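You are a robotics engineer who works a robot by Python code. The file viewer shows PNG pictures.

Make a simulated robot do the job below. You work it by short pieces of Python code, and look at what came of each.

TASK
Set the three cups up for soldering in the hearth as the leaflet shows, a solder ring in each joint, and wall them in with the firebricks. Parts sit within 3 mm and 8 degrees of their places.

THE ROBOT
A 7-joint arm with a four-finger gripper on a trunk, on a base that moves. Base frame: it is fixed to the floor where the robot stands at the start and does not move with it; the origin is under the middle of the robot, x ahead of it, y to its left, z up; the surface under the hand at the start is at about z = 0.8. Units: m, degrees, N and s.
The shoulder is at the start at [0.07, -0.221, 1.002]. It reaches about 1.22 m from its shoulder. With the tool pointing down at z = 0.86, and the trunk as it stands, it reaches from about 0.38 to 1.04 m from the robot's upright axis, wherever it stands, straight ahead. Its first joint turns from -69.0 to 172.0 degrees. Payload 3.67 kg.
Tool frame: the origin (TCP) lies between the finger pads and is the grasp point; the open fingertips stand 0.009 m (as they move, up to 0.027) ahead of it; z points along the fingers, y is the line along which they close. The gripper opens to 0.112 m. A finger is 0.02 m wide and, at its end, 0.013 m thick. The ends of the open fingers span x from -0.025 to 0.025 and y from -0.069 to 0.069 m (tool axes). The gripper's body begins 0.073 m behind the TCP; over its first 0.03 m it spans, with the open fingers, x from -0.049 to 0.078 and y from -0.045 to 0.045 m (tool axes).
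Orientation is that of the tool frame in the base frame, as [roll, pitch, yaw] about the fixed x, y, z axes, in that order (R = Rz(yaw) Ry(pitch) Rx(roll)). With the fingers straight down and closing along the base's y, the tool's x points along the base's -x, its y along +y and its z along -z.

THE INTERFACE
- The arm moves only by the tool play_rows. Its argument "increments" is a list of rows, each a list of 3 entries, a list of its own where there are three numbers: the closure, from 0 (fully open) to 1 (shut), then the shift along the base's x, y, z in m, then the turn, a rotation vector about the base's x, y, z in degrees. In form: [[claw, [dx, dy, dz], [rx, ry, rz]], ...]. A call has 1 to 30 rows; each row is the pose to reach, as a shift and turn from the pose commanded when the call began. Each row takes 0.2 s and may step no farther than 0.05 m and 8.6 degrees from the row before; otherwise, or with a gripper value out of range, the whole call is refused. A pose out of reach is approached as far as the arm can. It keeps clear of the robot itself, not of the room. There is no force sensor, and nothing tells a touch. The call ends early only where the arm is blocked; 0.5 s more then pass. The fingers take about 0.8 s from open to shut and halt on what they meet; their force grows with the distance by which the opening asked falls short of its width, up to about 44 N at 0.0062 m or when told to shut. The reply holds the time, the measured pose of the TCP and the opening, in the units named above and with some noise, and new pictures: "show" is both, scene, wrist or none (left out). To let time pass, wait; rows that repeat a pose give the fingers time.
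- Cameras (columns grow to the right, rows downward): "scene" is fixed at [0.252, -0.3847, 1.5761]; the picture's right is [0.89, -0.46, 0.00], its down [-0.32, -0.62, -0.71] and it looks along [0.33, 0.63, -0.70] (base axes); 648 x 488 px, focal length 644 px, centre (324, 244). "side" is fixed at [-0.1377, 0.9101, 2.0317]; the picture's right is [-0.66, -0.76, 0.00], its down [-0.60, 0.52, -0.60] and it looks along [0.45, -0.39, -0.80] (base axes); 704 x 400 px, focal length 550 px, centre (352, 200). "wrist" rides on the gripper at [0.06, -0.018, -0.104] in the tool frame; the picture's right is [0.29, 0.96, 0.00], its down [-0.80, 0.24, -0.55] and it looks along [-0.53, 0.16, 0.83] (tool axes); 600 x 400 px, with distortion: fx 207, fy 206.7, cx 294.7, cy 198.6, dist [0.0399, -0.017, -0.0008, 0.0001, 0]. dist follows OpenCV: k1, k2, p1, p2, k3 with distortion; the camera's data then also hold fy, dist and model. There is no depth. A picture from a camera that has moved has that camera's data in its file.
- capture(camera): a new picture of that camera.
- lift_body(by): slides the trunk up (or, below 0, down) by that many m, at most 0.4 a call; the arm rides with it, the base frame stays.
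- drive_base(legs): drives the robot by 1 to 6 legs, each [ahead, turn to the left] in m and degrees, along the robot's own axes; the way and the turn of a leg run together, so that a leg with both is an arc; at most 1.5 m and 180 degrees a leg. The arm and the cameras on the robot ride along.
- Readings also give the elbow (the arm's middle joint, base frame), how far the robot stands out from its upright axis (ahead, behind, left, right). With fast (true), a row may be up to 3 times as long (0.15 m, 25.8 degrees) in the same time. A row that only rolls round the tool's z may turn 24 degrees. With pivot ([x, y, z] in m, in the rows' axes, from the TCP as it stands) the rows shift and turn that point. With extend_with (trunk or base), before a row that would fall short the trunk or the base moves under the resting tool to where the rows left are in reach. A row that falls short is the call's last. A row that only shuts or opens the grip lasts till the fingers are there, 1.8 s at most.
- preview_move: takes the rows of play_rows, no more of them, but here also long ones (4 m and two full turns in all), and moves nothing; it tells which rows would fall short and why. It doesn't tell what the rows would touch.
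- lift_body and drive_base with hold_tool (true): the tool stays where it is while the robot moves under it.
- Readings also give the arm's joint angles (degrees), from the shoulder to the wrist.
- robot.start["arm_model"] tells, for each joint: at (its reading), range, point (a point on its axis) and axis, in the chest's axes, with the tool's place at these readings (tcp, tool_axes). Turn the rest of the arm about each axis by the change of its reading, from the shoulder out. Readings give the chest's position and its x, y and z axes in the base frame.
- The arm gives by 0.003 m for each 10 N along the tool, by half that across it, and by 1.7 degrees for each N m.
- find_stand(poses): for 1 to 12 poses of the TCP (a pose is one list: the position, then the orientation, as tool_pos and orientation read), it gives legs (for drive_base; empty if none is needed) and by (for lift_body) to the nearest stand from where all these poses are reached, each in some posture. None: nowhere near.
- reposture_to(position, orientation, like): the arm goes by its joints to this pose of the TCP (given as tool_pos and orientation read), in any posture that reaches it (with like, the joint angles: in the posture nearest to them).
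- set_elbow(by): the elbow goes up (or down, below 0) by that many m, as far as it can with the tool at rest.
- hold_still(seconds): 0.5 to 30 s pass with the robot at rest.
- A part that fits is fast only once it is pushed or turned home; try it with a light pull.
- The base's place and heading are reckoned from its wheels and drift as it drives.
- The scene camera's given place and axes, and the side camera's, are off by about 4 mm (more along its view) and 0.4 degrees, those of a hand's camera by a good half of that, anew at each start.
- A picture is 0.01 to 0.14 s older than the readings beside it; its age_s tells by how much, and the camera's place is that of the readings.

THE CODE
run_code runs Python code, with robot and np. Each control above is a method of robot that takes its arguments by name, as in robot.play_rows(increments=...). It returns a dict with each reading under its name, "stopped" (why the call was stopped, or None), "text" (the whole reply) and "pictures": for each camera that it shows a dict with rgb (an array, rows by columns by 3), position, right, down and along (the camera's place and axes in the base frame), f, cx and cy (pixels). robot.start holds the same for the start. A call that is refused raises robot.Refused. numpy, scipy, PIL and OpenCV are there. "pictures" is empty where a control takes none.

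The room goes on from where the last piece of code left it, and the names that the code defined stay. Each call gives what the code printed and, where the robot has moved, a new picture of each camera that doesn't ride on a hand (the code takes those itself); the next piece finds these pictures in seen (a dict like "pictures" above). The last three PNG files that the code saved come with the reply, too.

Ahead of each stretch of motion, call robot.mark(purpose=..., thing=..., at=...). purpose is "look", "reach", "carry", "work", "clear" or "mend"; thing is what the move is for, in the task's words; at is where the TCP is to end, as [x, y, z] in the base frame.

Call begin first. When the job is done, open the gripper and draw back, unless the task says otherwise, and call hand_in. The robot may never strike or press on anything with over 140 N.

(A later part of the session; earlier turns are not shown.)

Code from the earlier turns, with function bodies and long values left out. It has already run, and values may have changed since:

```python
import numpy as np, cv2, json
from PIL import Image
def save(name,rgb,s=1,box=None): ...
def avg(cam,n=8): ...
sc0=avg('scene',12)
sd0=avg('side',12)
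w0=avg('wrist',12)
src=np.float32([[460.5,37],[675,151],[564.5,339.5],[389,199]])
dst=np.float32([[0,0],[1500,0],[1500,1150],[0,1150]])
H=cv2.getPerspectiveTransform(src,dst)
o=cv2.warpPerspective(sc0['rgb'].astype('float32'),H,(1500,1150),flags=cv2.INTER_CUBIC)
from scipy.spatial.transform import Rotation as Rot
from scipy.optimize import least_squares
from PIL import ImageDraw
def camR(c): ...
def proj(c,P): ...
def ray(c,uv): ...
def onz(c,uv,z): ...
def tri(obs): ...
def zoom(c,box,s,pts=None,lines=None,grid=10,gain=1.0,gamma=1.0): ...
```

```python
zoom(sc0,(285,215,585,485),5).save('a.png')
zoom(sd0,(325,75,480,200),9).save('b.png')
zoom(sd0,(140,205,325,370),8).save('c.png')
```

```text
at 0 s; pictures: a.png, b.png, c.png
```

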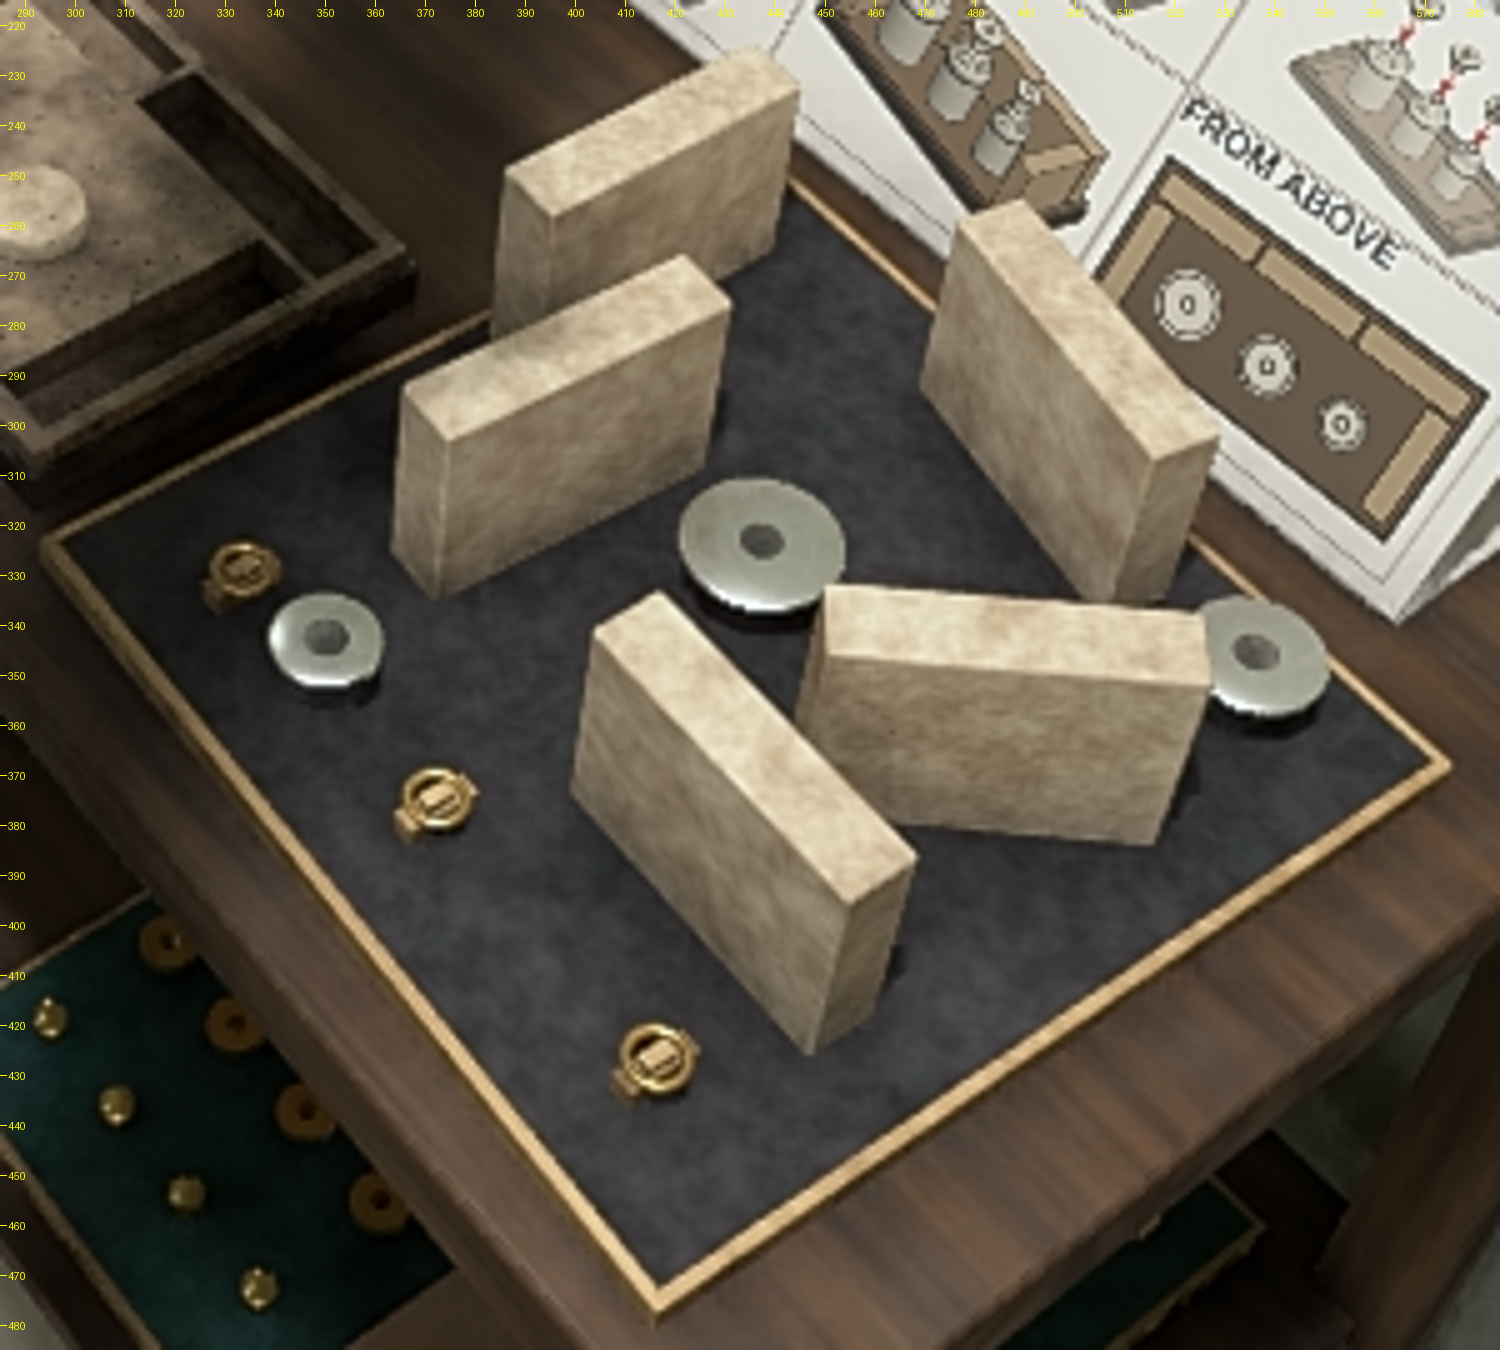

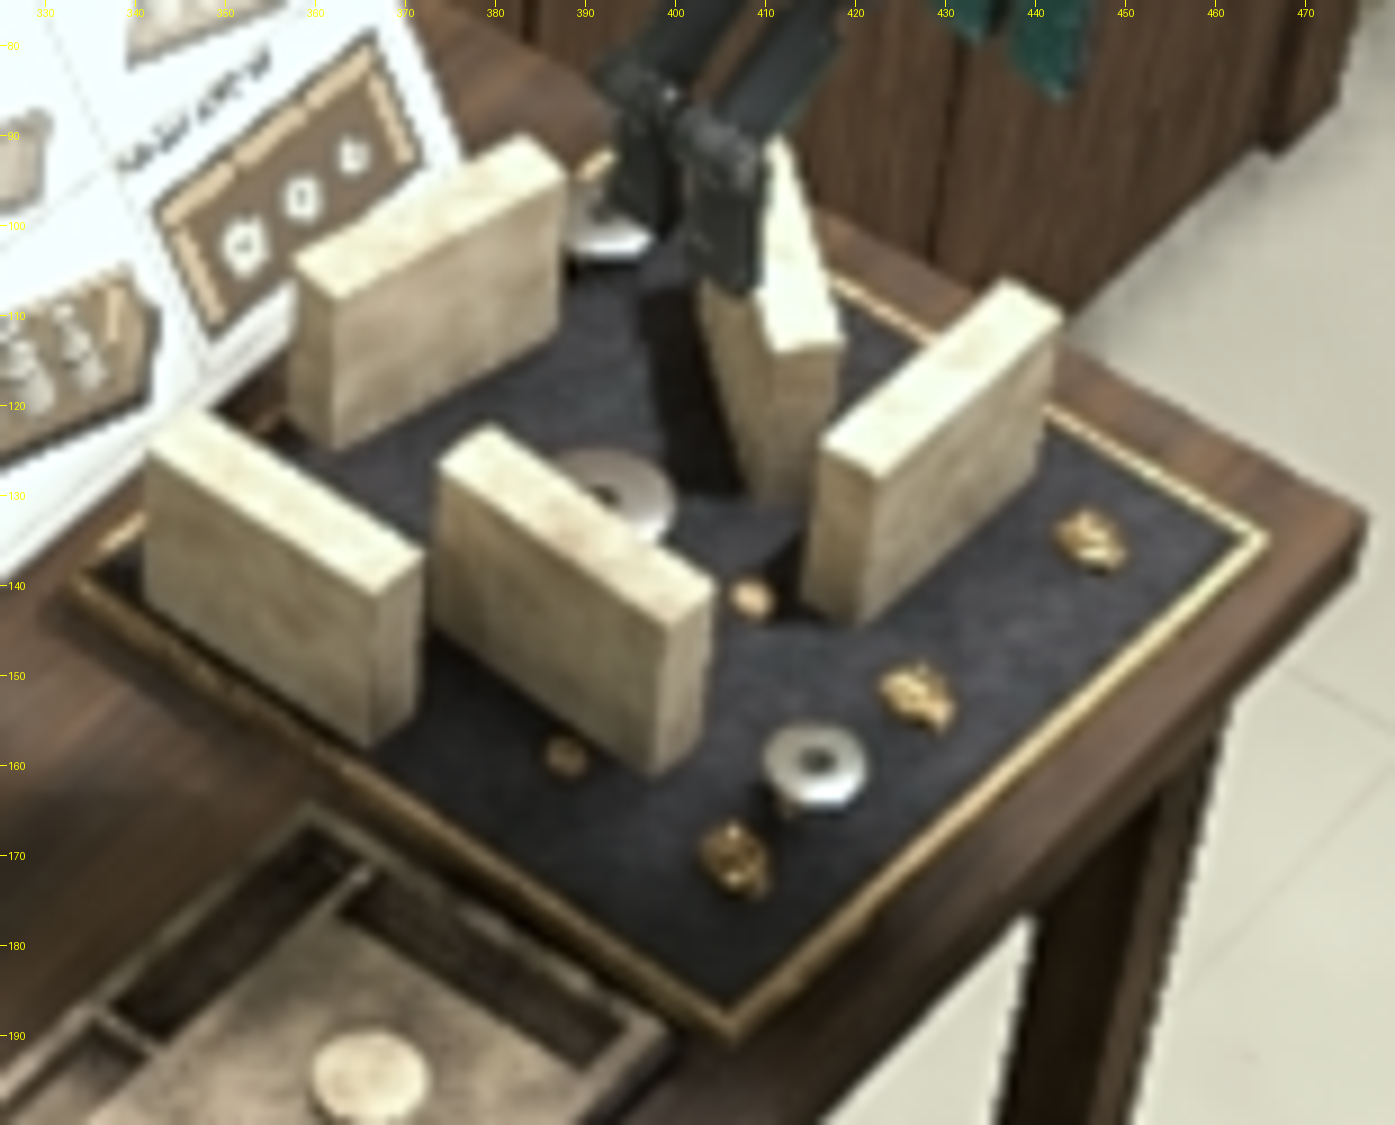

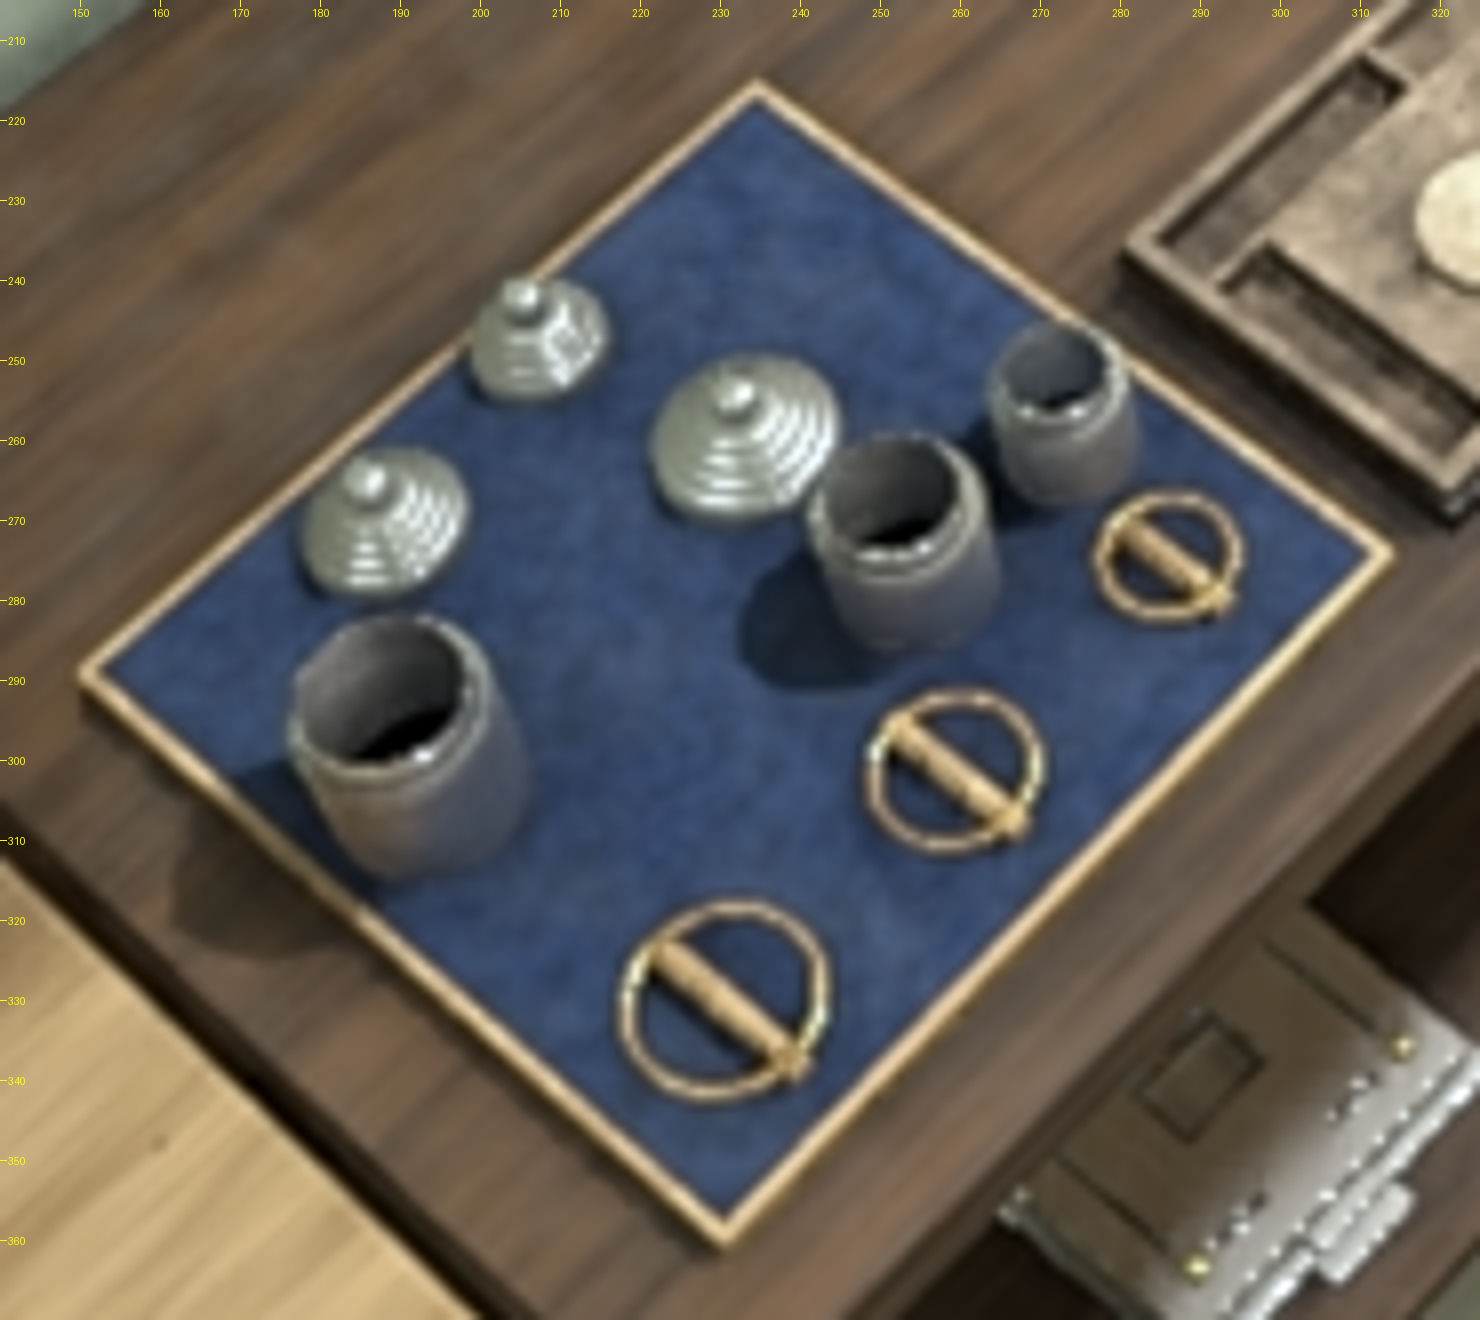

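```python
def Z(x0,y0,s,d): return {k:(x0+v[0]/s,y0+v[1]/s) for k,v in d.items()}
Osc={};Osd={};Ow={}
Osc.update(Z(180,155,7,dict(discL=(417,333),discM=(601,522),discS=(781,705),hNL=(78,277),hFL=(553,68),hFR=(1303,767),hNR=(783,1060))))
Ow.update(Z(315,85,7,dict(discS=(419,342),discM=(691,376),discL=(985,414),hNR=(176,80),hNL=(1368,247),hFL=(1045,714),hFR=(57,594))))
Osd.update(Z(270,155,9,dict(discS=(866,358),discM=(702,514),discL=(512,695),hFL=(95,722),hNL=(462,1005),hNR=(1163,310),hFR=(808,85))))
Osc.update(Z(285,215,5,dict(dNL=(40,540),dNR=(656,1310),r1=(243,568),r2=(436,798),r3=(656,1057),fS=(326,636),fL=(761,541),
 B1nl=(505,170),B1nr=(551,217),B1fr=(799,90),B1fl=(752,45),B2nl=(403,387),B2nr=(448,441),B2fr=(731,302),B2fl=(684,254),
 B3nl=(959,220),B3fl=(1021,199),B3fr=(1219,436),B3nr=(1155,461),B4a=(826,585),B4b=(1203,612),B4c=(1211,686),B4d=(826,653),
 B5nl=(595,629),B5fl=(659,591),B5fr=(918,857),B5nr=(849,904))))
Osd.update(Z(325,75,9,dict(dNL=(731,1030),dNR=(1270,538),r1=(733,857),r2=(915,690),r3=(1088,538),fS=(816,762),
 B1fl=(144,450),B1fr=(195,407),B1nr=(425,552),B1nl=(375,596),B2fl=(438,464),B2fr=(489,425),B2nr=(716,581),B2nl=(668,624),
 B3fl=(293,261),B3fr=(521,135),B3nr=(568,169),B3nl=(336,298),B5fl=(820,442),B5fr=(1008,280),B5nr=(1063,314),B5nl=(876,477),B4a=(778,351),B4d=(843,343))))
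Ow.update(Z(150,30,7,dict(dNR=(58,140),dNL=(1262,390),r3=(282,385),r2=(673,463),r1=(1041,533),fS=(882,514),fL=(689,942),
 B2nr=(861,757),B2nl=(961,771),B2fl=(890,1123),B2fr=(801,1105),B1nr=(1018,1066),B1nl=(1105,1076),B5nr=(90,587),B5nl=(553,660),B5fl=(555,765),
 B4d=(386,828),B4a=(461,892),)))
Osc.update(Z(120,60,8,dict(bNL=(5,484),bNR=(549,1048),bFL=(948,135),RL=(259,468),RM=(433,640),RS=(622,827),DL=(978,447),DM=(1000,210),DS=(1195,315),TL=(634,118),TM=(699,476),TS=(833,636))))
Osd.update(Z(140,205,8,dict(bNR=(1394,552),bNL=(724,1248),bFL=(78,675),RL=(724,1000),RM=(954,770),RS=(1169,555),DL=(737,393),DM=(366,476),DS=(520,293),TL=(385,690),TM=(893,495),TS=(1055,368))))
Ow.update(Z(470,110,9,dict(bNR=(392,108),bFL=(632,1187),RS=(497,368),RM=(868,415),DL=(395,930),DM=(543,1142),DS=(253,1157),TS=(420,655),TM=(722,718),TL=(1060,1008))))
def corr(c,p):
    # p: rotvec(rad) and shift, both in the camera's own axes
    R=camR(c); c2=dict(c); R2=Rot.from_rotvec(p[:3]).as_matrix()@R
    c2['right'],c2['down'],c2['along']=R2; c2['position']=np.array(c['position'])+p[3:6]@R
    return c2
cams=[sc0,sd0,w0]; OB=[Osc,Osd,Ow]
names=[k for k in Osc if sum(k in o for o in OB)>=2]
P0=np.array([tri([(c,o[k]) for c,o in zip(cams,OB) if k in o])[0] for k in names])
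sig=np.array([[np.radians(.3)]*3+[.003,.003,.006]]*2+[[np.radians(.2)]*3+[.0015,.0015,.002]])
def res(x):
    cp=x[:18].reshape(3,6); P=x[18:].reshape(-1,3); r=[(cp/sig).ravel()]
    for c,o,p in zip(cams,OB,cp):
        idx=[i for i,k in enumerate(names) if k in o]
        r.append(((proj(corr(c,p),P[idx])-np.array([o[names[i]] for i in idx]))/0.35).ravel())
    return np.concatenate(r)
s=least_squares(res,np.r_[np.zeros(18),P0.ravel()],loss='soft_l1',x_scale=0.001)
cp=s.x[:18].reshape(3,6); print(np.degrees(cp[:,:3]),cp[:,3:]); print(np.sqrt(np.mean(s.fun**2)))
PT=dict(zip(names,s.x[18:].reshape(-1,3)))
cc=[corr(c,p) for c,p in zip(cams,cp)]
for k in names: print(k,PT[k],[ (proj(c,PT[k])[0]-o[k]).round(1) for c,o in zip(cc,OB) if k in o])
```

```text
[[ 0.3785  0.061   0.0809]
 [ 0.0776  0.096   0.185 ]
 [ 0.0155 -0.0243 -0.1689]] [[-0.0005  0.0016  0.0014]
 [-0.0002  0.0008  0.0008]
 [-0.0001  0.0005 -0.0005]]
0.628537648634139
discL [0.5072 0.4403 0.8295] [array([ 0.2, -0. ]), array([0. , 0.1]), array([ 0.1, -0.1])]
discM [0.5205 0.3563 0.8296] [array([-0., -0.]), array([-0., -0.]), array([-0.,  0.])]
discS [0.5326 0.2803 0.8304] [array([-0.1,  0.2]), array([-0.1, -0.2]), array([0.1, 0. ])]
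hNL [0.4413 0.513  0.8196] [array([-0. , -0.6]), array([-0.1, -0. ]), array([-0.3, -0.5])]
hFL [0.5845 0.5348 0.8202] [array([ 0.7, -0. ]), array([-0.,  0.]), array([ 0.2, -0.5])]
hFR [0.634  0.2156 0.822 ] [array([-0.1,  0.2]), array([-0.3, -0.8]), array([ 0.1, -0.1])]
hNR [0.4924 0.1931 0.8196] [array([ 0.1, -0. ]), array([-0.3, -0.1]), array([ 0. , -0.3])]
dNL [0.4833 0.1716 0.8092] [array([-0.2, -0.1]), array([0.2, 0.2]), array([-0.3,  0.2])]
dNR [ 0.5171 -0.1152  0.8088] [array([-0.1,  0. ]), array([ 0.1, -0. ]), array([-0. ,  0.1])]
r1 [0.529  0.1276 0.819 ] [array([-0. ,  0.1]), array([ 0.2, -0. ]), array([0.1, 0.1])]
r2 [0.5402 0.0332 0.8187] [array([ 0.2, -0.1]), array([0.3, 0.4]), array([ 0. , -0.1])]
r3 [ 0.5513 -0.0611  0.8184] [array([ 0.2, -0.1]), array([0.4, 0.1]), array([ 0.2, -0.1])]
fS [0.5343 0.0872 0.831 ] [array([-0.1,  0.1]), array([ 0. , -0.2]), array([0.1, 0.1])]
fL [0.6637 0.0597 0.8309] [array([-0.,  0.]), array([-0.,  0.])]
B1nl [0.6447 0.1805 0.884 ] [array([-0.3,  0.2]), array([-0.1, -0.2]), array([-0. ,  0.4])]
B1nr [0.6469 0.1566 0.8852] [array([ 0.1, -0. ]), array([0.1, 0. ]), array([ 0.1, -0.1])]
B1fr [0.7445 0.1695 0.8838] [array([ 0., -0.]), array([0.1, 0.1])]
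B1fl [0.743  0.1934 0.8832] [array([-0.1,  0.1]), array([-0.2, -0.4])]
B2nl [0.5747 0.1197 0.8843] [array([-0.3,  0. ]), array([-0. ,  0.1]), array([-0.4,  0.3])]
B2nr [0.5768 0.0963 0.8849] [array([ 0.4, -0.3]), array([0.1, 0.4]), array([ 0. , -0.4])]
B2fr [0.6749 0.1032 0.886 ] [array([ 0.2, -0. ]), array([ 0.2, -0.1]), array([ 0.4, -0.1])]
B2fl [0.6745 0.1272 0.8839] [array([ 0. , -0.1]), array([-0.2, -0. ]), array([-0.1, -0.4])]
B3nl [0.7539 0.101  0.8846] [array([-0.1,  0.1]), array([-0.2, -0.4])]
B3fl [0.7763 0.1001 0.884 ] [array([-0.1,  0.1]), array([-0.1, -0.2])]
B3fr [0.7697 0.0013 0.8832] [array([ 0.1, -0.1]), array([0.2, 0.5])]
B3nr [0.7467 0.0013 0.8848] [array([ 0.1, -0.1]), array([0.1, 0.2])]
B4a [0.6409 0.0078 0.8837] [array([-0.4,  0.2]), array([-0.4, -0.2]), array([-0.2,  0.3])]
B4d [ 0.6284 -0.0107  0.884 ] [array([-0., -0.]), array([-0.2,  0. ]), array([-0.1, -0. ])]
B5nl [0.5781 0.0237 0.8837] [array([-0.4,  0.2]), array([ 0., -0.]), array([-0.1,  0.9])]
B5fl [0.6009 0.0267 0.8834] [array([ 0.1, -0.1]), array([-0.1,  0.1]), array([-0.1, -0.1])]
B5fr [ 0.6125 -0.0729  0.8849] [array([ 0., -0.]), array([0.1, 0.1])]
B5nr [ 0.5903 -0.0756  0.8837] [array([ 0.2, -0.1]), array([-0.1,  0.1]), array([ 0. , -0.4])]
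bNL [0.3898 0.8205 0.8075] [array([ 0., -0.]), array([0., 0.])]
bNR [0.4423 0.5356 0.8076] [array([-0. ,  0.7]), array([-0.1, -0.1]), array([0.2, 0.2])]
bFL [0.6741 0.8716 0.8083] [array([-0. , -0.3]), array([-0.1, -0.1]), array([-0.1, -1. ])]
RL [0.448  0.7802 0.8186] [array([-0.,  0.]), array([-0., -0.])]
RM [0.4647 0.6867 0.819 ] [array([-0.1, -0. ]), array([ 0., -0.]), array([-0.,  0.])]
RS [0.4813 0.5932 0.8193] [array([-0.1,  0. ]), array([0.1, 0. ]), array([-0. ,  0.2])]
DL [0.6048 0.668  0.8439] [array([-0. ,  0.1]), array([-0.2, -0.2]), array([ 0.1, -0.2])]
DM [0.6532 0.7717 0.8429] [array([ 0.2, -0.1]), array([0.2, 0.4]), array([0. , 0.1])]
DS [0.6803 0.6998 0.8428] [array([1., 0.]), array([0.1, 0.3]), array([0.3, 0. ])]
TL [0.567  0.808  0.8737] [array([-0.1,  0.1]), array([0.1, 0.1]), array([-0. ,  0.4])]
TM [0.529  0.6565 0.8658] [array([-0.4, -0.1]), array([ 0., -0.]), array([-0.2,  0.1])]
TS [0.5382 0.5904 0.8571] [array([-0. ,  0.3]), array([0.1, 0.1]), array([0.1, 0.6])]
at 0 s; pictures: none, as the robot has not moved
```

```python
def pose(p,yaw): return [float(p[0]),float(p[1]),float(p[2]),180.0,0.0,float((yaw+180)%360-180)]
poses=[pose([0.567,0.808,0.87],279),pose([0.567,0.808,0.97],279),pose([0.448,0.78,0.835],189),pose([0.653,0.772,0.84],240),pose([0.68,0.70,0.84],240),
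 pose([0.507,0.44,0.9],279),pose([0.533,0.28,0.9],189),pose([0.551,-0.061,0.835],189),pose([0.76,0.05,0.88],270),pose([0.6,-0.025,0.88],277),pose([0.76,-0.06,0.85],189),pose([0.69,0.175,0.88],187)]
r=robot.find_stand(poses=poses); print(r['text'])
r=robot.find_stand(poses=poses[:7]); print(r['text'])
r=robot.find_stand(poses=poses[5:]); print(r['text'])
scC,sdC,w0C=cc
print(onz(scC,[(98,121),(300,372),(390,480)],0.80))
print(onz(sdC,[(476,132),(240,383),(91,262),(215,400),(137,315)],0.80))
print(onz(w0C,[(133,35),(500,95)],0.80))
print('wood table',onz(scC,[(8,160),(0,145),(98,125),(297,45)],0.78), onz(scC,[(113,362),(182,350)],0.0))
print('leaflet',tri([(scC,(460.5,37)),(sdC,(238,78))]),tri([(scC,(564.5,339.5)),(sdC,(376,92))]),onz(scC,[(564.5,339.5),(389,199)],0.80),onz(sdC,[(287.3,171.5)],0.8))
```

```text
legs: [[0.0, 76.0], [0.3092, 0.0], [0.0, -61.0]]
by: 0.2
legs: [[0.0, -81.9], [-0.5303, 0.0], [0.0, 81.9]]
by: 0.0
legs: [[0.0, -90.0], [-0.075, 0.0], [0.0, 90.0]]
by: 0.0
[[ 0.3481  0.852   0.8   ]
 [ 0.4578  0.0938  0.8   ]
 [ 0.4891 -0.1006  0.8   ]]
[[ 0.5101 -0.1542  0.8   ]
 [ 0.3367  0.8317  0.8   ]
 [ 0.8491  0.948   0.8   ]
 [ 0.3412  0.8943  0.8   ]
 [ 0.637   0.9283  0.8   ]]
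[[ 0.509  -0.1572  0.8   ]
 [ 0.4106  0.4785  0.8   ]]
wood table [[0.1572 0.828  0.78  ]
 [0.1499 0.8886 0.78  ]
 [0.3471 0.8688 0.78  ]
 [0.8788 0.994  0.78  ]] [[0.1985 0.8684 0.    ]
 [0.3918 0.8177 0.    ]]
leaflet (array([0.9092, 0.4028, 1.0647]), [array([ 0.61, -0.72]), array([0.24, 0.52])]) (array([ 0.8333, -0.0345,  0.8067]), [array([ 2.68, -2.44]), array([0.87, 1.39])]) [[ 0.8318 -0.0331  0.8   ]
 [ 0.7647  0.3579  0.8   ]] [[0.7626 0.3821 0.8   ]]
at 0 s; pictures: scene, side
```

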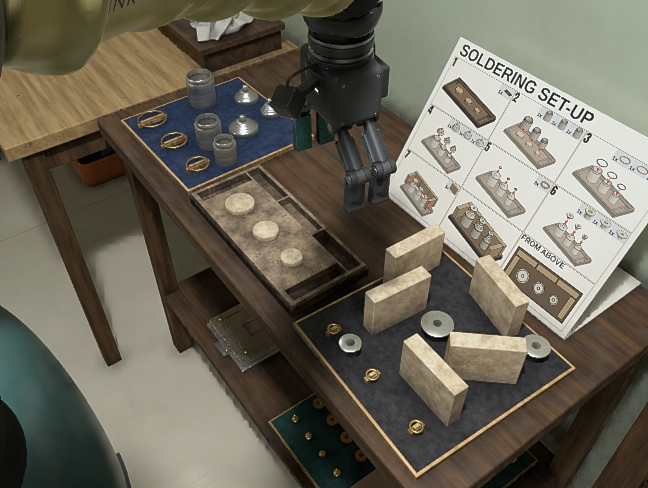

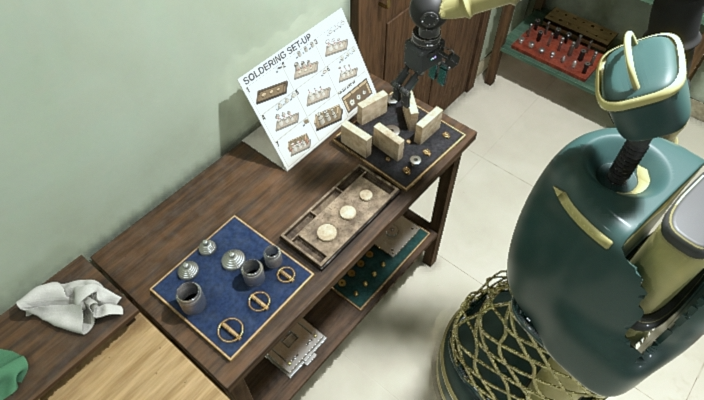

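```python
def Rtool(yaw,roll=180,pitch=0): return Rot.from_euler('xyz',[roll,pitch,yaw],degrees=True)
st=robot.start
p_now=np.array(st['tool_pos']); R_now=Rtool(180)
def Rz2(a):
    a=np.radians(a); return np.array([[np.cos(a),-np.sin(a),0],[np.sin(a),np.cos(a),0],[0,0,1]])
def prev_stand(bx,by,th,h,seq):
    rows=[]
    for p,yaw in seq:
        q=Rz2(-th)@(np.array(p)-[bx,by,h]); 
        rows.append([0,list(map(float,q-p_now)),[0,0,float(yaw-th-180)]])
    return robot.preview_move(increments=rows)
seqA=[([0.567,0.808,0.98],279),([0.567,0.808,0.87],279),([0.507,0.44,0.95],279),([0.448,0.78,0.835],189),([0.533,0.28,0.92],189),([0.653,0.772,0.84],240),([0.68,0.70,0.84],240),([0.533,0.28,0.92],189)]
seqB=[([0.533,0.28,0.95],189),([0.551,-0.061,0.835],189),([0.507,0.44,0.95],189),([0.76,0.05,0.88],266),([0.6,-0.025,0.88],277),([0.6,0.37,0.9],279),([0.76,-0.06,0.85],189),([0.69,0.175,0.88],187),([0.5,0.51,0.88],189)]
for stand in [(0,0,0,0),(0,0,55,0),(0,0,65,0),(0.03,0.25,45,0),(0.03,0.3,30,0),(0,0.42,10,0),(0.075,0.3,15,0.2)]:
    print('=====',stand)
    for sq in (seqA,seqB):
        try: print(prev_stand(*stand,sq)['text'])
        except robot.Refused as e: print('ref',e)
```

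```text
===== (0, 0, 0, 0)
would fall short: row 1, 2, 3, 4, 5, 6, 7, 8 (row 1: joint 2 at its end (1 is at the shoulder); short by 0.331 m and 47.0 degrees; another posture of the arm reaches the last pose; with extend_with the robot looks for a place from which the rows are in reach)
would fall short: row 9 (row 9: joint 2 at its end (1 is at the shoulder); short by 0.011 m and 0.0 degrees; no clear posture reaches the last pose from here; it does with the tool turned by [9.0, 12.0, 0.0] degrees about the base axes; with extend_with the robot looks for a place from which the rows are in reach)
===== (0, 0, 55, 0)
every row is in reach
would fall short: row 2, 3 (row 2: joint 4 at its end (1 is at the shoulder); short by 0.168 m and 0.0 degrees; another posture of the arm reaches the last pose; with extend_with the robot looks for a place from which the rows are in reach)
===== (0, 0, 65, 0)
every row is in reach
would fall short: row 2, 3 (row 2: joint 4, 6 at its end (1 is at the shoulder); short by 0.224 m and 0.0 degrees; another posture of the arm reaches the last pose; with extend_with the robot looks for a place from which the rows are in reach)
===== (0.03, 0.25, 45, 0)
would fall short: row 5, 8 (row 5: joint 1, 4 at its end (1 is at the shoulder); short by 0.082 m and 0.0 degrees; the last pose is in reach with the trunk moved by -0.1 m; with extend_with the robot looks for a place from which the rows are in reach)
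would fall short: row 1, 2, 3 (row 1: joint 1, 4 at its end (1 is at the shoulder); short by 0.058 m and 4.0 degrees; another posture of the arm reaches the last pose; with extend_with the robot looks for a place from which the rows are in reach)
===== (0.03, 0.3, 30, 0)
every row is in reach
would fall short: row 2, 3 (row 2: joint 1, 4 at its end (1 is at the shoulder); short by 0.315 m and 0.0 degrees; another posture of the arm reaches the last pose; with extend_with the robot looks for a place from which the rows are in reach)
===== (0, 0.42, 10, 0)
every row is in reach
every row is in reach
===== (0.075, 0.3, 15, 0.2)
every row is in reach
would fall short: row 2, 3 (row 2: joint 4 at its end (1 is at the shoulder); short by 0.362 m and 0.0 degrees; another posture of the arm reaches the last pose; with extend_with the robot looks for a place from which the rows are in reach)
at 0 s; pictures: scene, side
```

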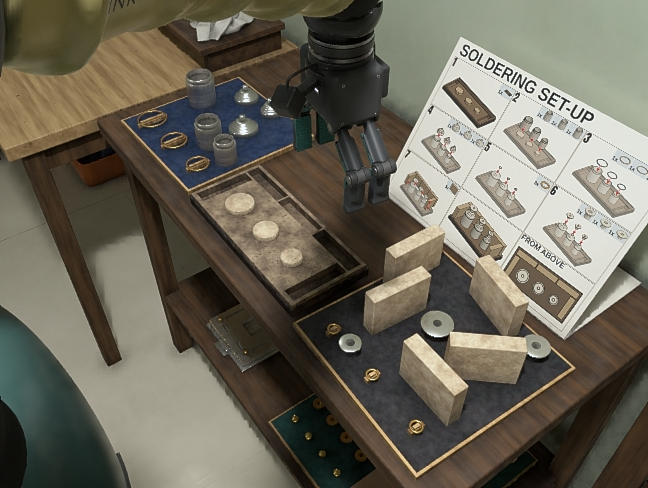

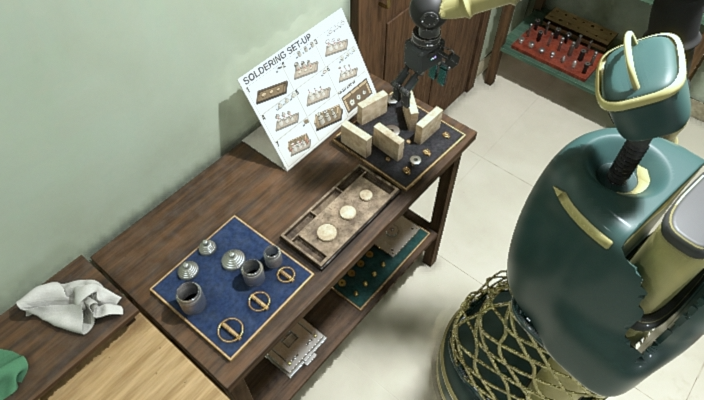

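```python
seqA=[([0.567,0.83,1.0],279),([0.567,0.83,0.86],279),([0.49,0.44,0.98],279),([0.42,0.80,0.83],189),([0.51,0.28,0.98],189),([0.67,0.79,0.83],279),([0.70,0.70,0.83],189),([0.51,0.28,0.86],189)]
seqB=[([0.51,0.28,1.0],189),([0.5,0.127,0.83],189),([0.53,-0.061,0.83],189),([0.49,0.44,0.98],189),([0.76,0.05,0.88],266),([0.58,-0.025,0.88],277),([0.6,0.37,1.0],279),([0.78,-0.08,0.85],189),([0.69,0.175,0.88],187),([0.48,0.53,0.98],189)]
seqC=[([0.51,0.28,1.0],99),([0.567,0.83,0.86],99),([0.49,0.44,0.98],99),([0.6,0.37,1.0],99),([0.58,-0.025,0.88],97),([0.76,0.05,0.88],86)]
for stand in [(-0.03,0.3,20,0),(-0.03,0.3,15,0),(-0.05,0.33,20,0),(-0.03,0.35,15,0),(-0.05,0.35,20,0),(-0.03,0.42,10,0),(-0.06,0.42,10,0),(-0.06,0.42,18,0),(-0.06,0.38,15,0),(-0.1,0.2,35,0)]:
    print('=====',stand)
    for sq in (seqA,seqB,seqC):
        try: print(prev_stand(*stand,sq)['text'][:150])
        except robot.Refused as e: print('ref',e)
```

```text
===== (-0.03, 0.3, 20, 0)
every row is in reach
every row is in reach
every row is in reach
===== (-0.03, 0.3, 15, 0)
every row is in reach
every row is in reach
every row is in reach
===== (-0.05, 0.33, 20, 0)
every row is in reach
every row is in reach
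every row is in reach
===== (-0.03, 0.35, 15, 0)
every row is in reach
every row is in reach
every row is in reach
===== (-0.05, 0.35, 20, 0)
every row is in reach
every row is in reach
every row is in reach
===== (-0.03, 0.42, 10, 0)
every row is in reach
every row is in reach
every row is in reach
===== (-0.06, 0.42, 10, 0)
every row is in reach
every row is in reach
every row is in reach
===== (-0.06, 0.42, 18, 0)
every row is in reach
every row is in reach
every row is in reach
===== (-0.06, 0.38, 15, 0)
every row is in reach
every row is in reach
every row is in reach
===== (-0.1, 0.2, 35, 0)
every row is in reach
every row is in reach
every row is in reach
at 0 s; pictures: scene, side
```

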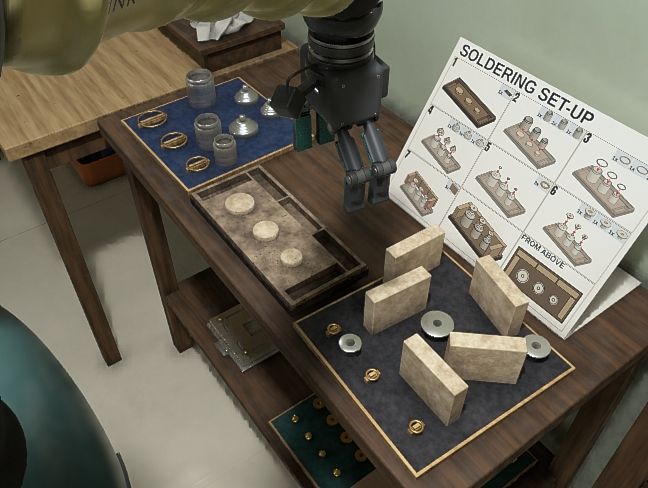

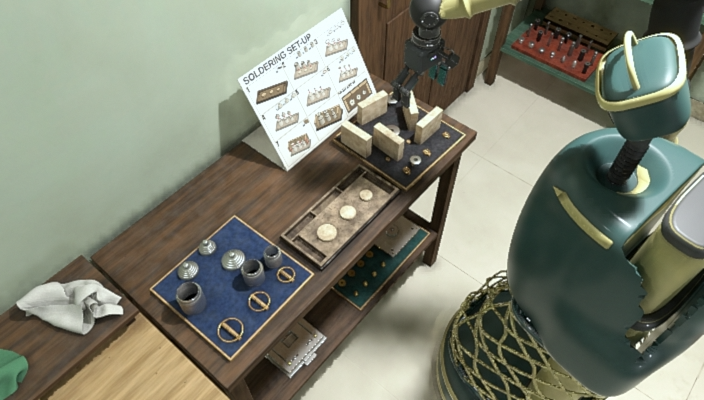

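```python
robot.mark(purpose='reach',thing='cup bodies (one stand that reaches both mats and the hearth)',at=[0.41,0.61,1.127])
r=robot.drive_base(legs=[[0,95]]); print(r['text'])
w=robot.capture(camera='wrist')['pictures']['wrist']; save('a.png',w['rgb'],2)
print({k:v for k,v in r['pictures']['scene'].items() if k!='rgb'})
```

```text
time_s: 4.2
tool_pos: [-0.1521, 0.5156, 1.1274]
orientation: [-179.9, 0.0, -86.3]
gripper_width: 0.1121
joint angles: [169.6, -0.9, 40.9, 105.3, -6.7, -66.4, 43.2]
elbow: [0.1733, 0.2014, 1.5092]
trunk travel left (down, up): [-0.45, 0.39]
robot x, y, heading: [0.0025, 0.0001, 93.7]
stands out: [0.59, 0.28, 0.3, 0.3]
chest position: [0.0006, 0.0006, 1.0023]
chest axes: [[-0.0647, 0.9979, -0.0002], [-0.9979, -0.0647, -0.0001], [-0.0001, 0.0002, 1.0]]
{'position': array([ 0.252 , -0.3847,  1.5761]), 'right': array([ 0.8898, -0.4563,  0.    ]), 'down': array([-0.3198, -0.6235, -0.7134]), 'along': array([ 0.3256,  0.6348, -0.7007]), 'f': 643.8, 'cx': 324.0, 'cy': 244.0, 'age_s': 0.096}
at 4 s; pictures: scene, side, a.png
```

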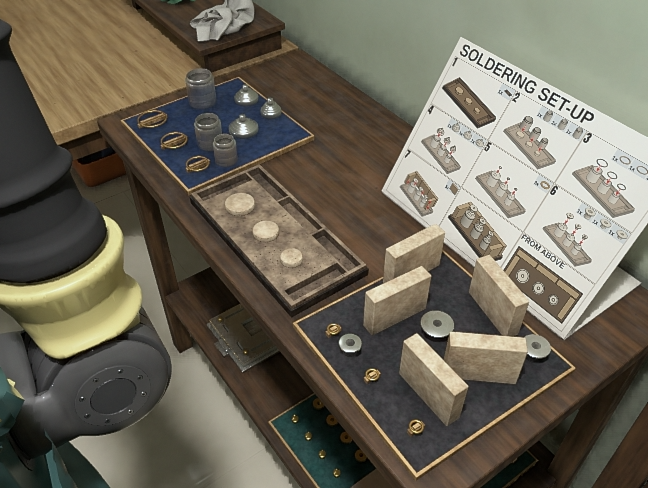

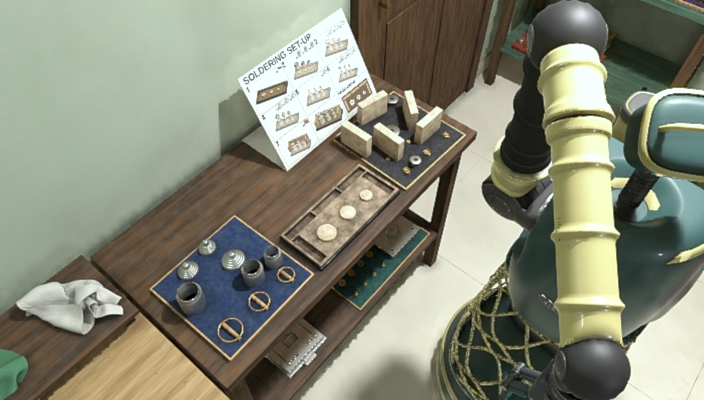

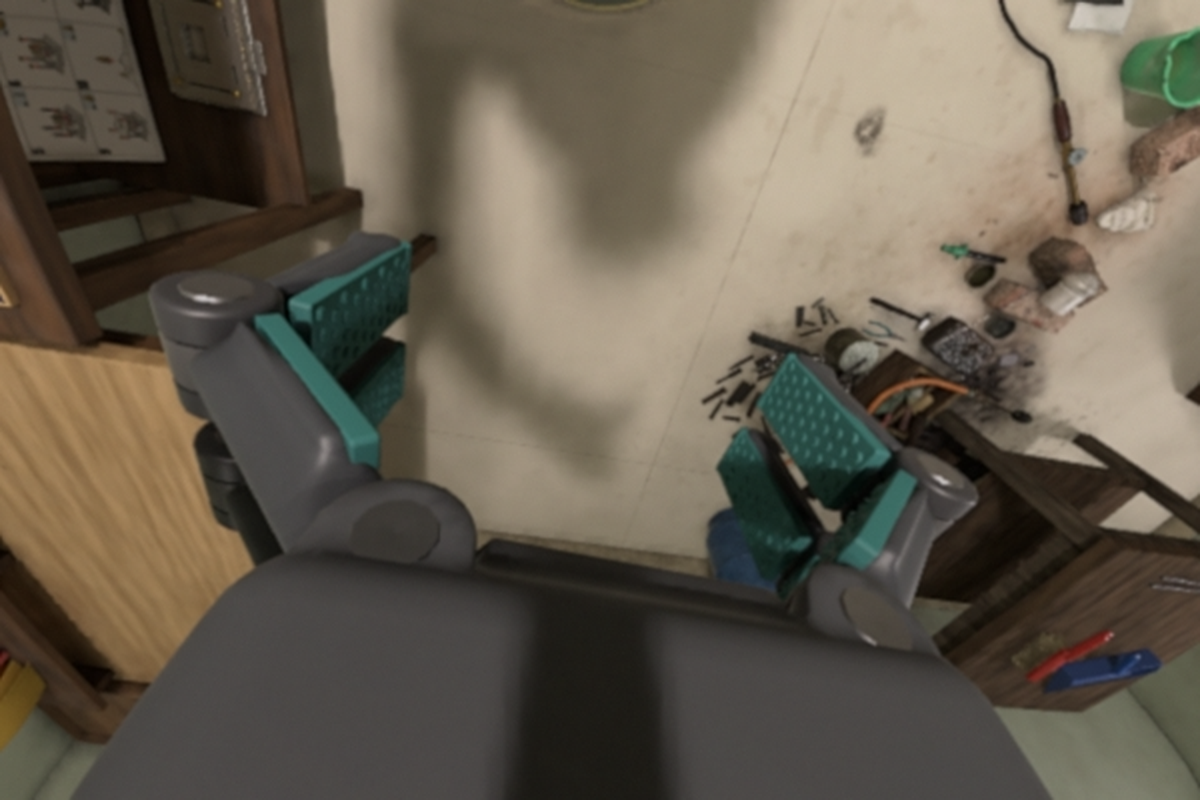

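```python
sc1=avg('scene',12); sd1=avg('side',12); w1=avg('wrist',8)
r=robot.drive_base(legs=[[0.33,0],[0,-75]]); print(r['text'])
w2=avg('wrist',10); save('a.png',w2['rgb'],2)
print({k:v for k,v in w2.items() if k!='rgb'})
print([k for k in r])
```

```text
time_s: 9.7
tool_pos: [0.4409, 0.6062, 1.1277]
orientation: [180.0, 0.0, -162.0]
gripper_width: 0.1121
joint angles: [169.6, -0.9, 40.9, 105.3, -6.7, -66.3, 43.2]
elbow: [0.2196, 0.2082, 1.5089]
trunk travel left (down, up): [-0.45, 0.39]
robot x, y, heading: [-0.0205, 0.3311, 18.2]
stands out: [0.59, 0.28, 0.3, 0.301]
chest position: [-0.0198, 0.3309, 1.0023]
chest axes: [[0.9505, 0.3109, -0.0001], [-0.3109, 0.9505, 0.0], [0.0001, 0.0, 1.0]]
{'position': array([0.389 , 0.5699, 1.2291]), 'right': array([-0.5721,  0.8203,  0.0019]), 'down': array([0.6837, 0.4755, 0.5537]), 'along': array([ 0.4533,  0.3181, -0.8327]), 'f': 207.0, 'cx': 294.7, 'cy': 198.6, 'fy': 206.7, 'dist': array([ 0.0399, -0.017 , -0.0008,  0.0001,  0.    ]), 'model': 'radial', 'age_s': 0.115}
['stopped', 'text', 'time_s', 'tool_pos', 'orientation', 'gripper_width', 'joint angles', 'elbow', 'trunk travel left (down, up)', 'robot x, y, heading', 'stands out', 'chest position', 'chest axes', 'pictures']
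at 10 s; pictures: scene, side, a.png
```

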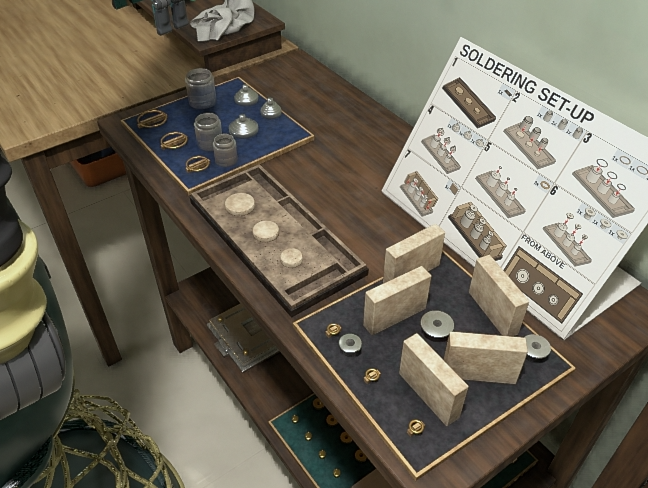

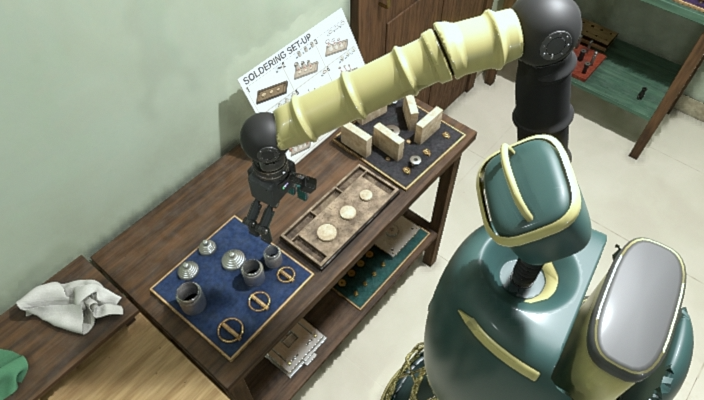

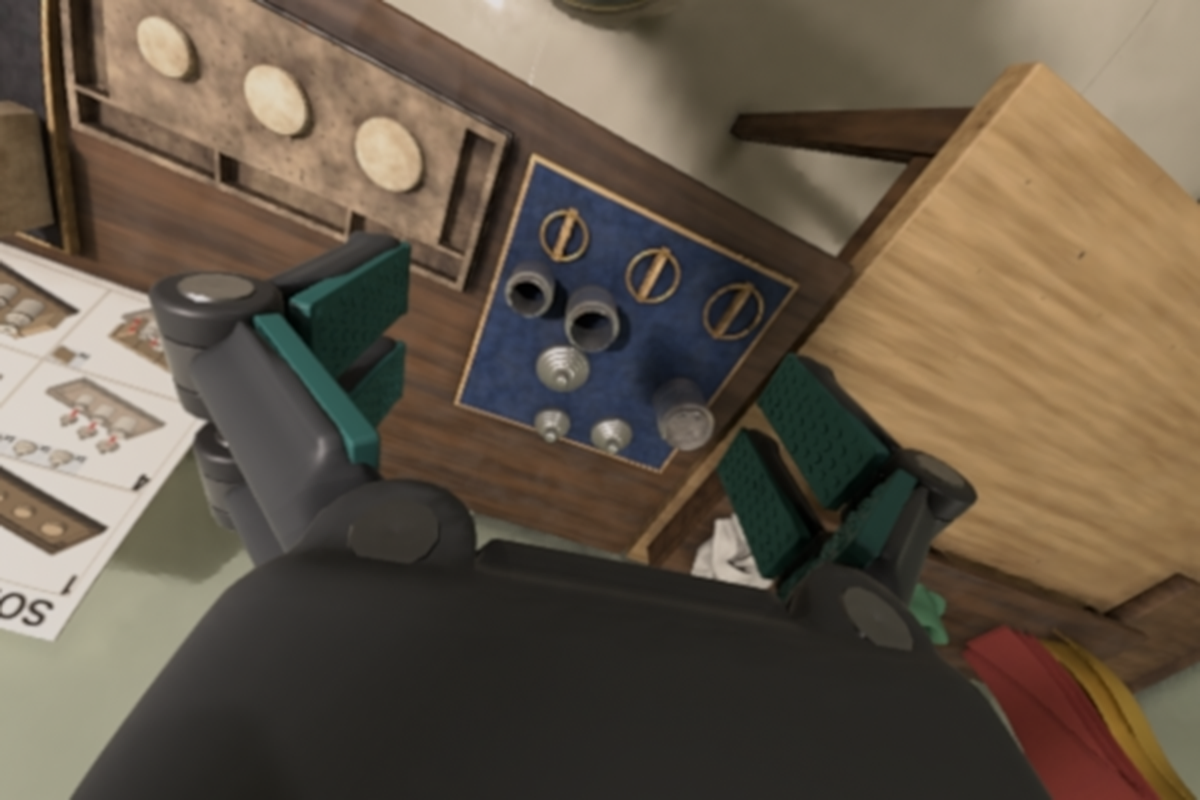

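```python
print(robot.start['pictures'].keys())
for i in range(5):
    r=robot.capture(camera='wrist'); p=r['pictures']['wrist']; print(list(r.keys()),p['position'],p['right'],p['down'],p['along'],p['age_s'])
for p,tp,ori in [(w0,[0.5244,0.118,1.1268],[180,0,-180]),(w1,[-0.1521,0.5156,1.1274],[-179.9,0,-86.3]),(w2,[0.4409,0.6062,1.1277],[180,0,-162])]:
    R=Rot.from_euler('xyz',ori,degrees=True).as_matrix()
    print(R.T@(p['position']-tp), (camR(p)@R).ravel())
r=robot.preview_move(increments=[[0,[0,0,0],[0,0,0]]]); print(r)
zoom(w2,(215,65,410,245),7,gamma=0.8).save('a.png')
zoom(w2,(20,0,270,155),6,gamma=0.8).save('b.png')
zoom(w1,(60,100,500,320),3,gamma=0.8,grid=20).save('c.png')
```

```text
dict_keys(['scene', 'wrist', 'side'])
['stopped', 'text', 'taken', 'pictures'] [0.389  0.5699 1.2291] [-0.5721  0.8203  0.0019] [0.6837 0.4755 0.5537] [ 0.4533  0.3181 -0.8327] 0.115
['stopped', 'text', 'taken', 'pictures'] [0.389  0.5699 1.2291] [-0.5721  0.8203  0.0019] [0.6837 0.4755 0.5537] [ 0.4533  0.3181 -0.8327] 0.115
['stopped', 'text', 'taken', 'pictures'] [0.389  0.5699 1.2291] [-0.5721  0.8203  0.0019] [0.6837 0.4755 0.5537] [ 0.4533  0.3181 -0.8327] 0.115
['stopped', 'text', 'taken', 'pictures'] [0.389  0.5699 1.2291] [-0.5721  0.8203  0.0019] [0.6837 0.4755 0.5537] [ 0.4533  0.3181 -0.8327] 0.115
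['stopped', 'text', 'taken', 'pictures'] [0.389  0.5699 1.2291] [-0.5721  0.8203  0.0019] [0.6837 0.4755 0.5537] [ 0.4533  0.3181 -0.8327] 0.115
[ 0.0605 -0.0183 -0.1021] [ 0.2883  0.9575  0.0002 -0.7977  0.2403 -0.5532 -0.5297  0.1593  0.8331]
[ 0.0599 -0.0167 -0.1015] [ 0.2889  0.9574  0.0005 -0.7971  0.2408 -0.5538 -0.5303  0.1596  0.8327]
[ 0.0606 -0.0185 -0.1014] [ 0.2906  0.9569 -0.0019 -0.7971  0.2409 -0.5537 -0.5294  0.1624  0.8327]
{'stopped': None, 'text': 'every row is in reach', 'every row is in reach': '', 'pictures': {}}
at 10 s; pictures: scene, side, a.png, b.png, c.png
```

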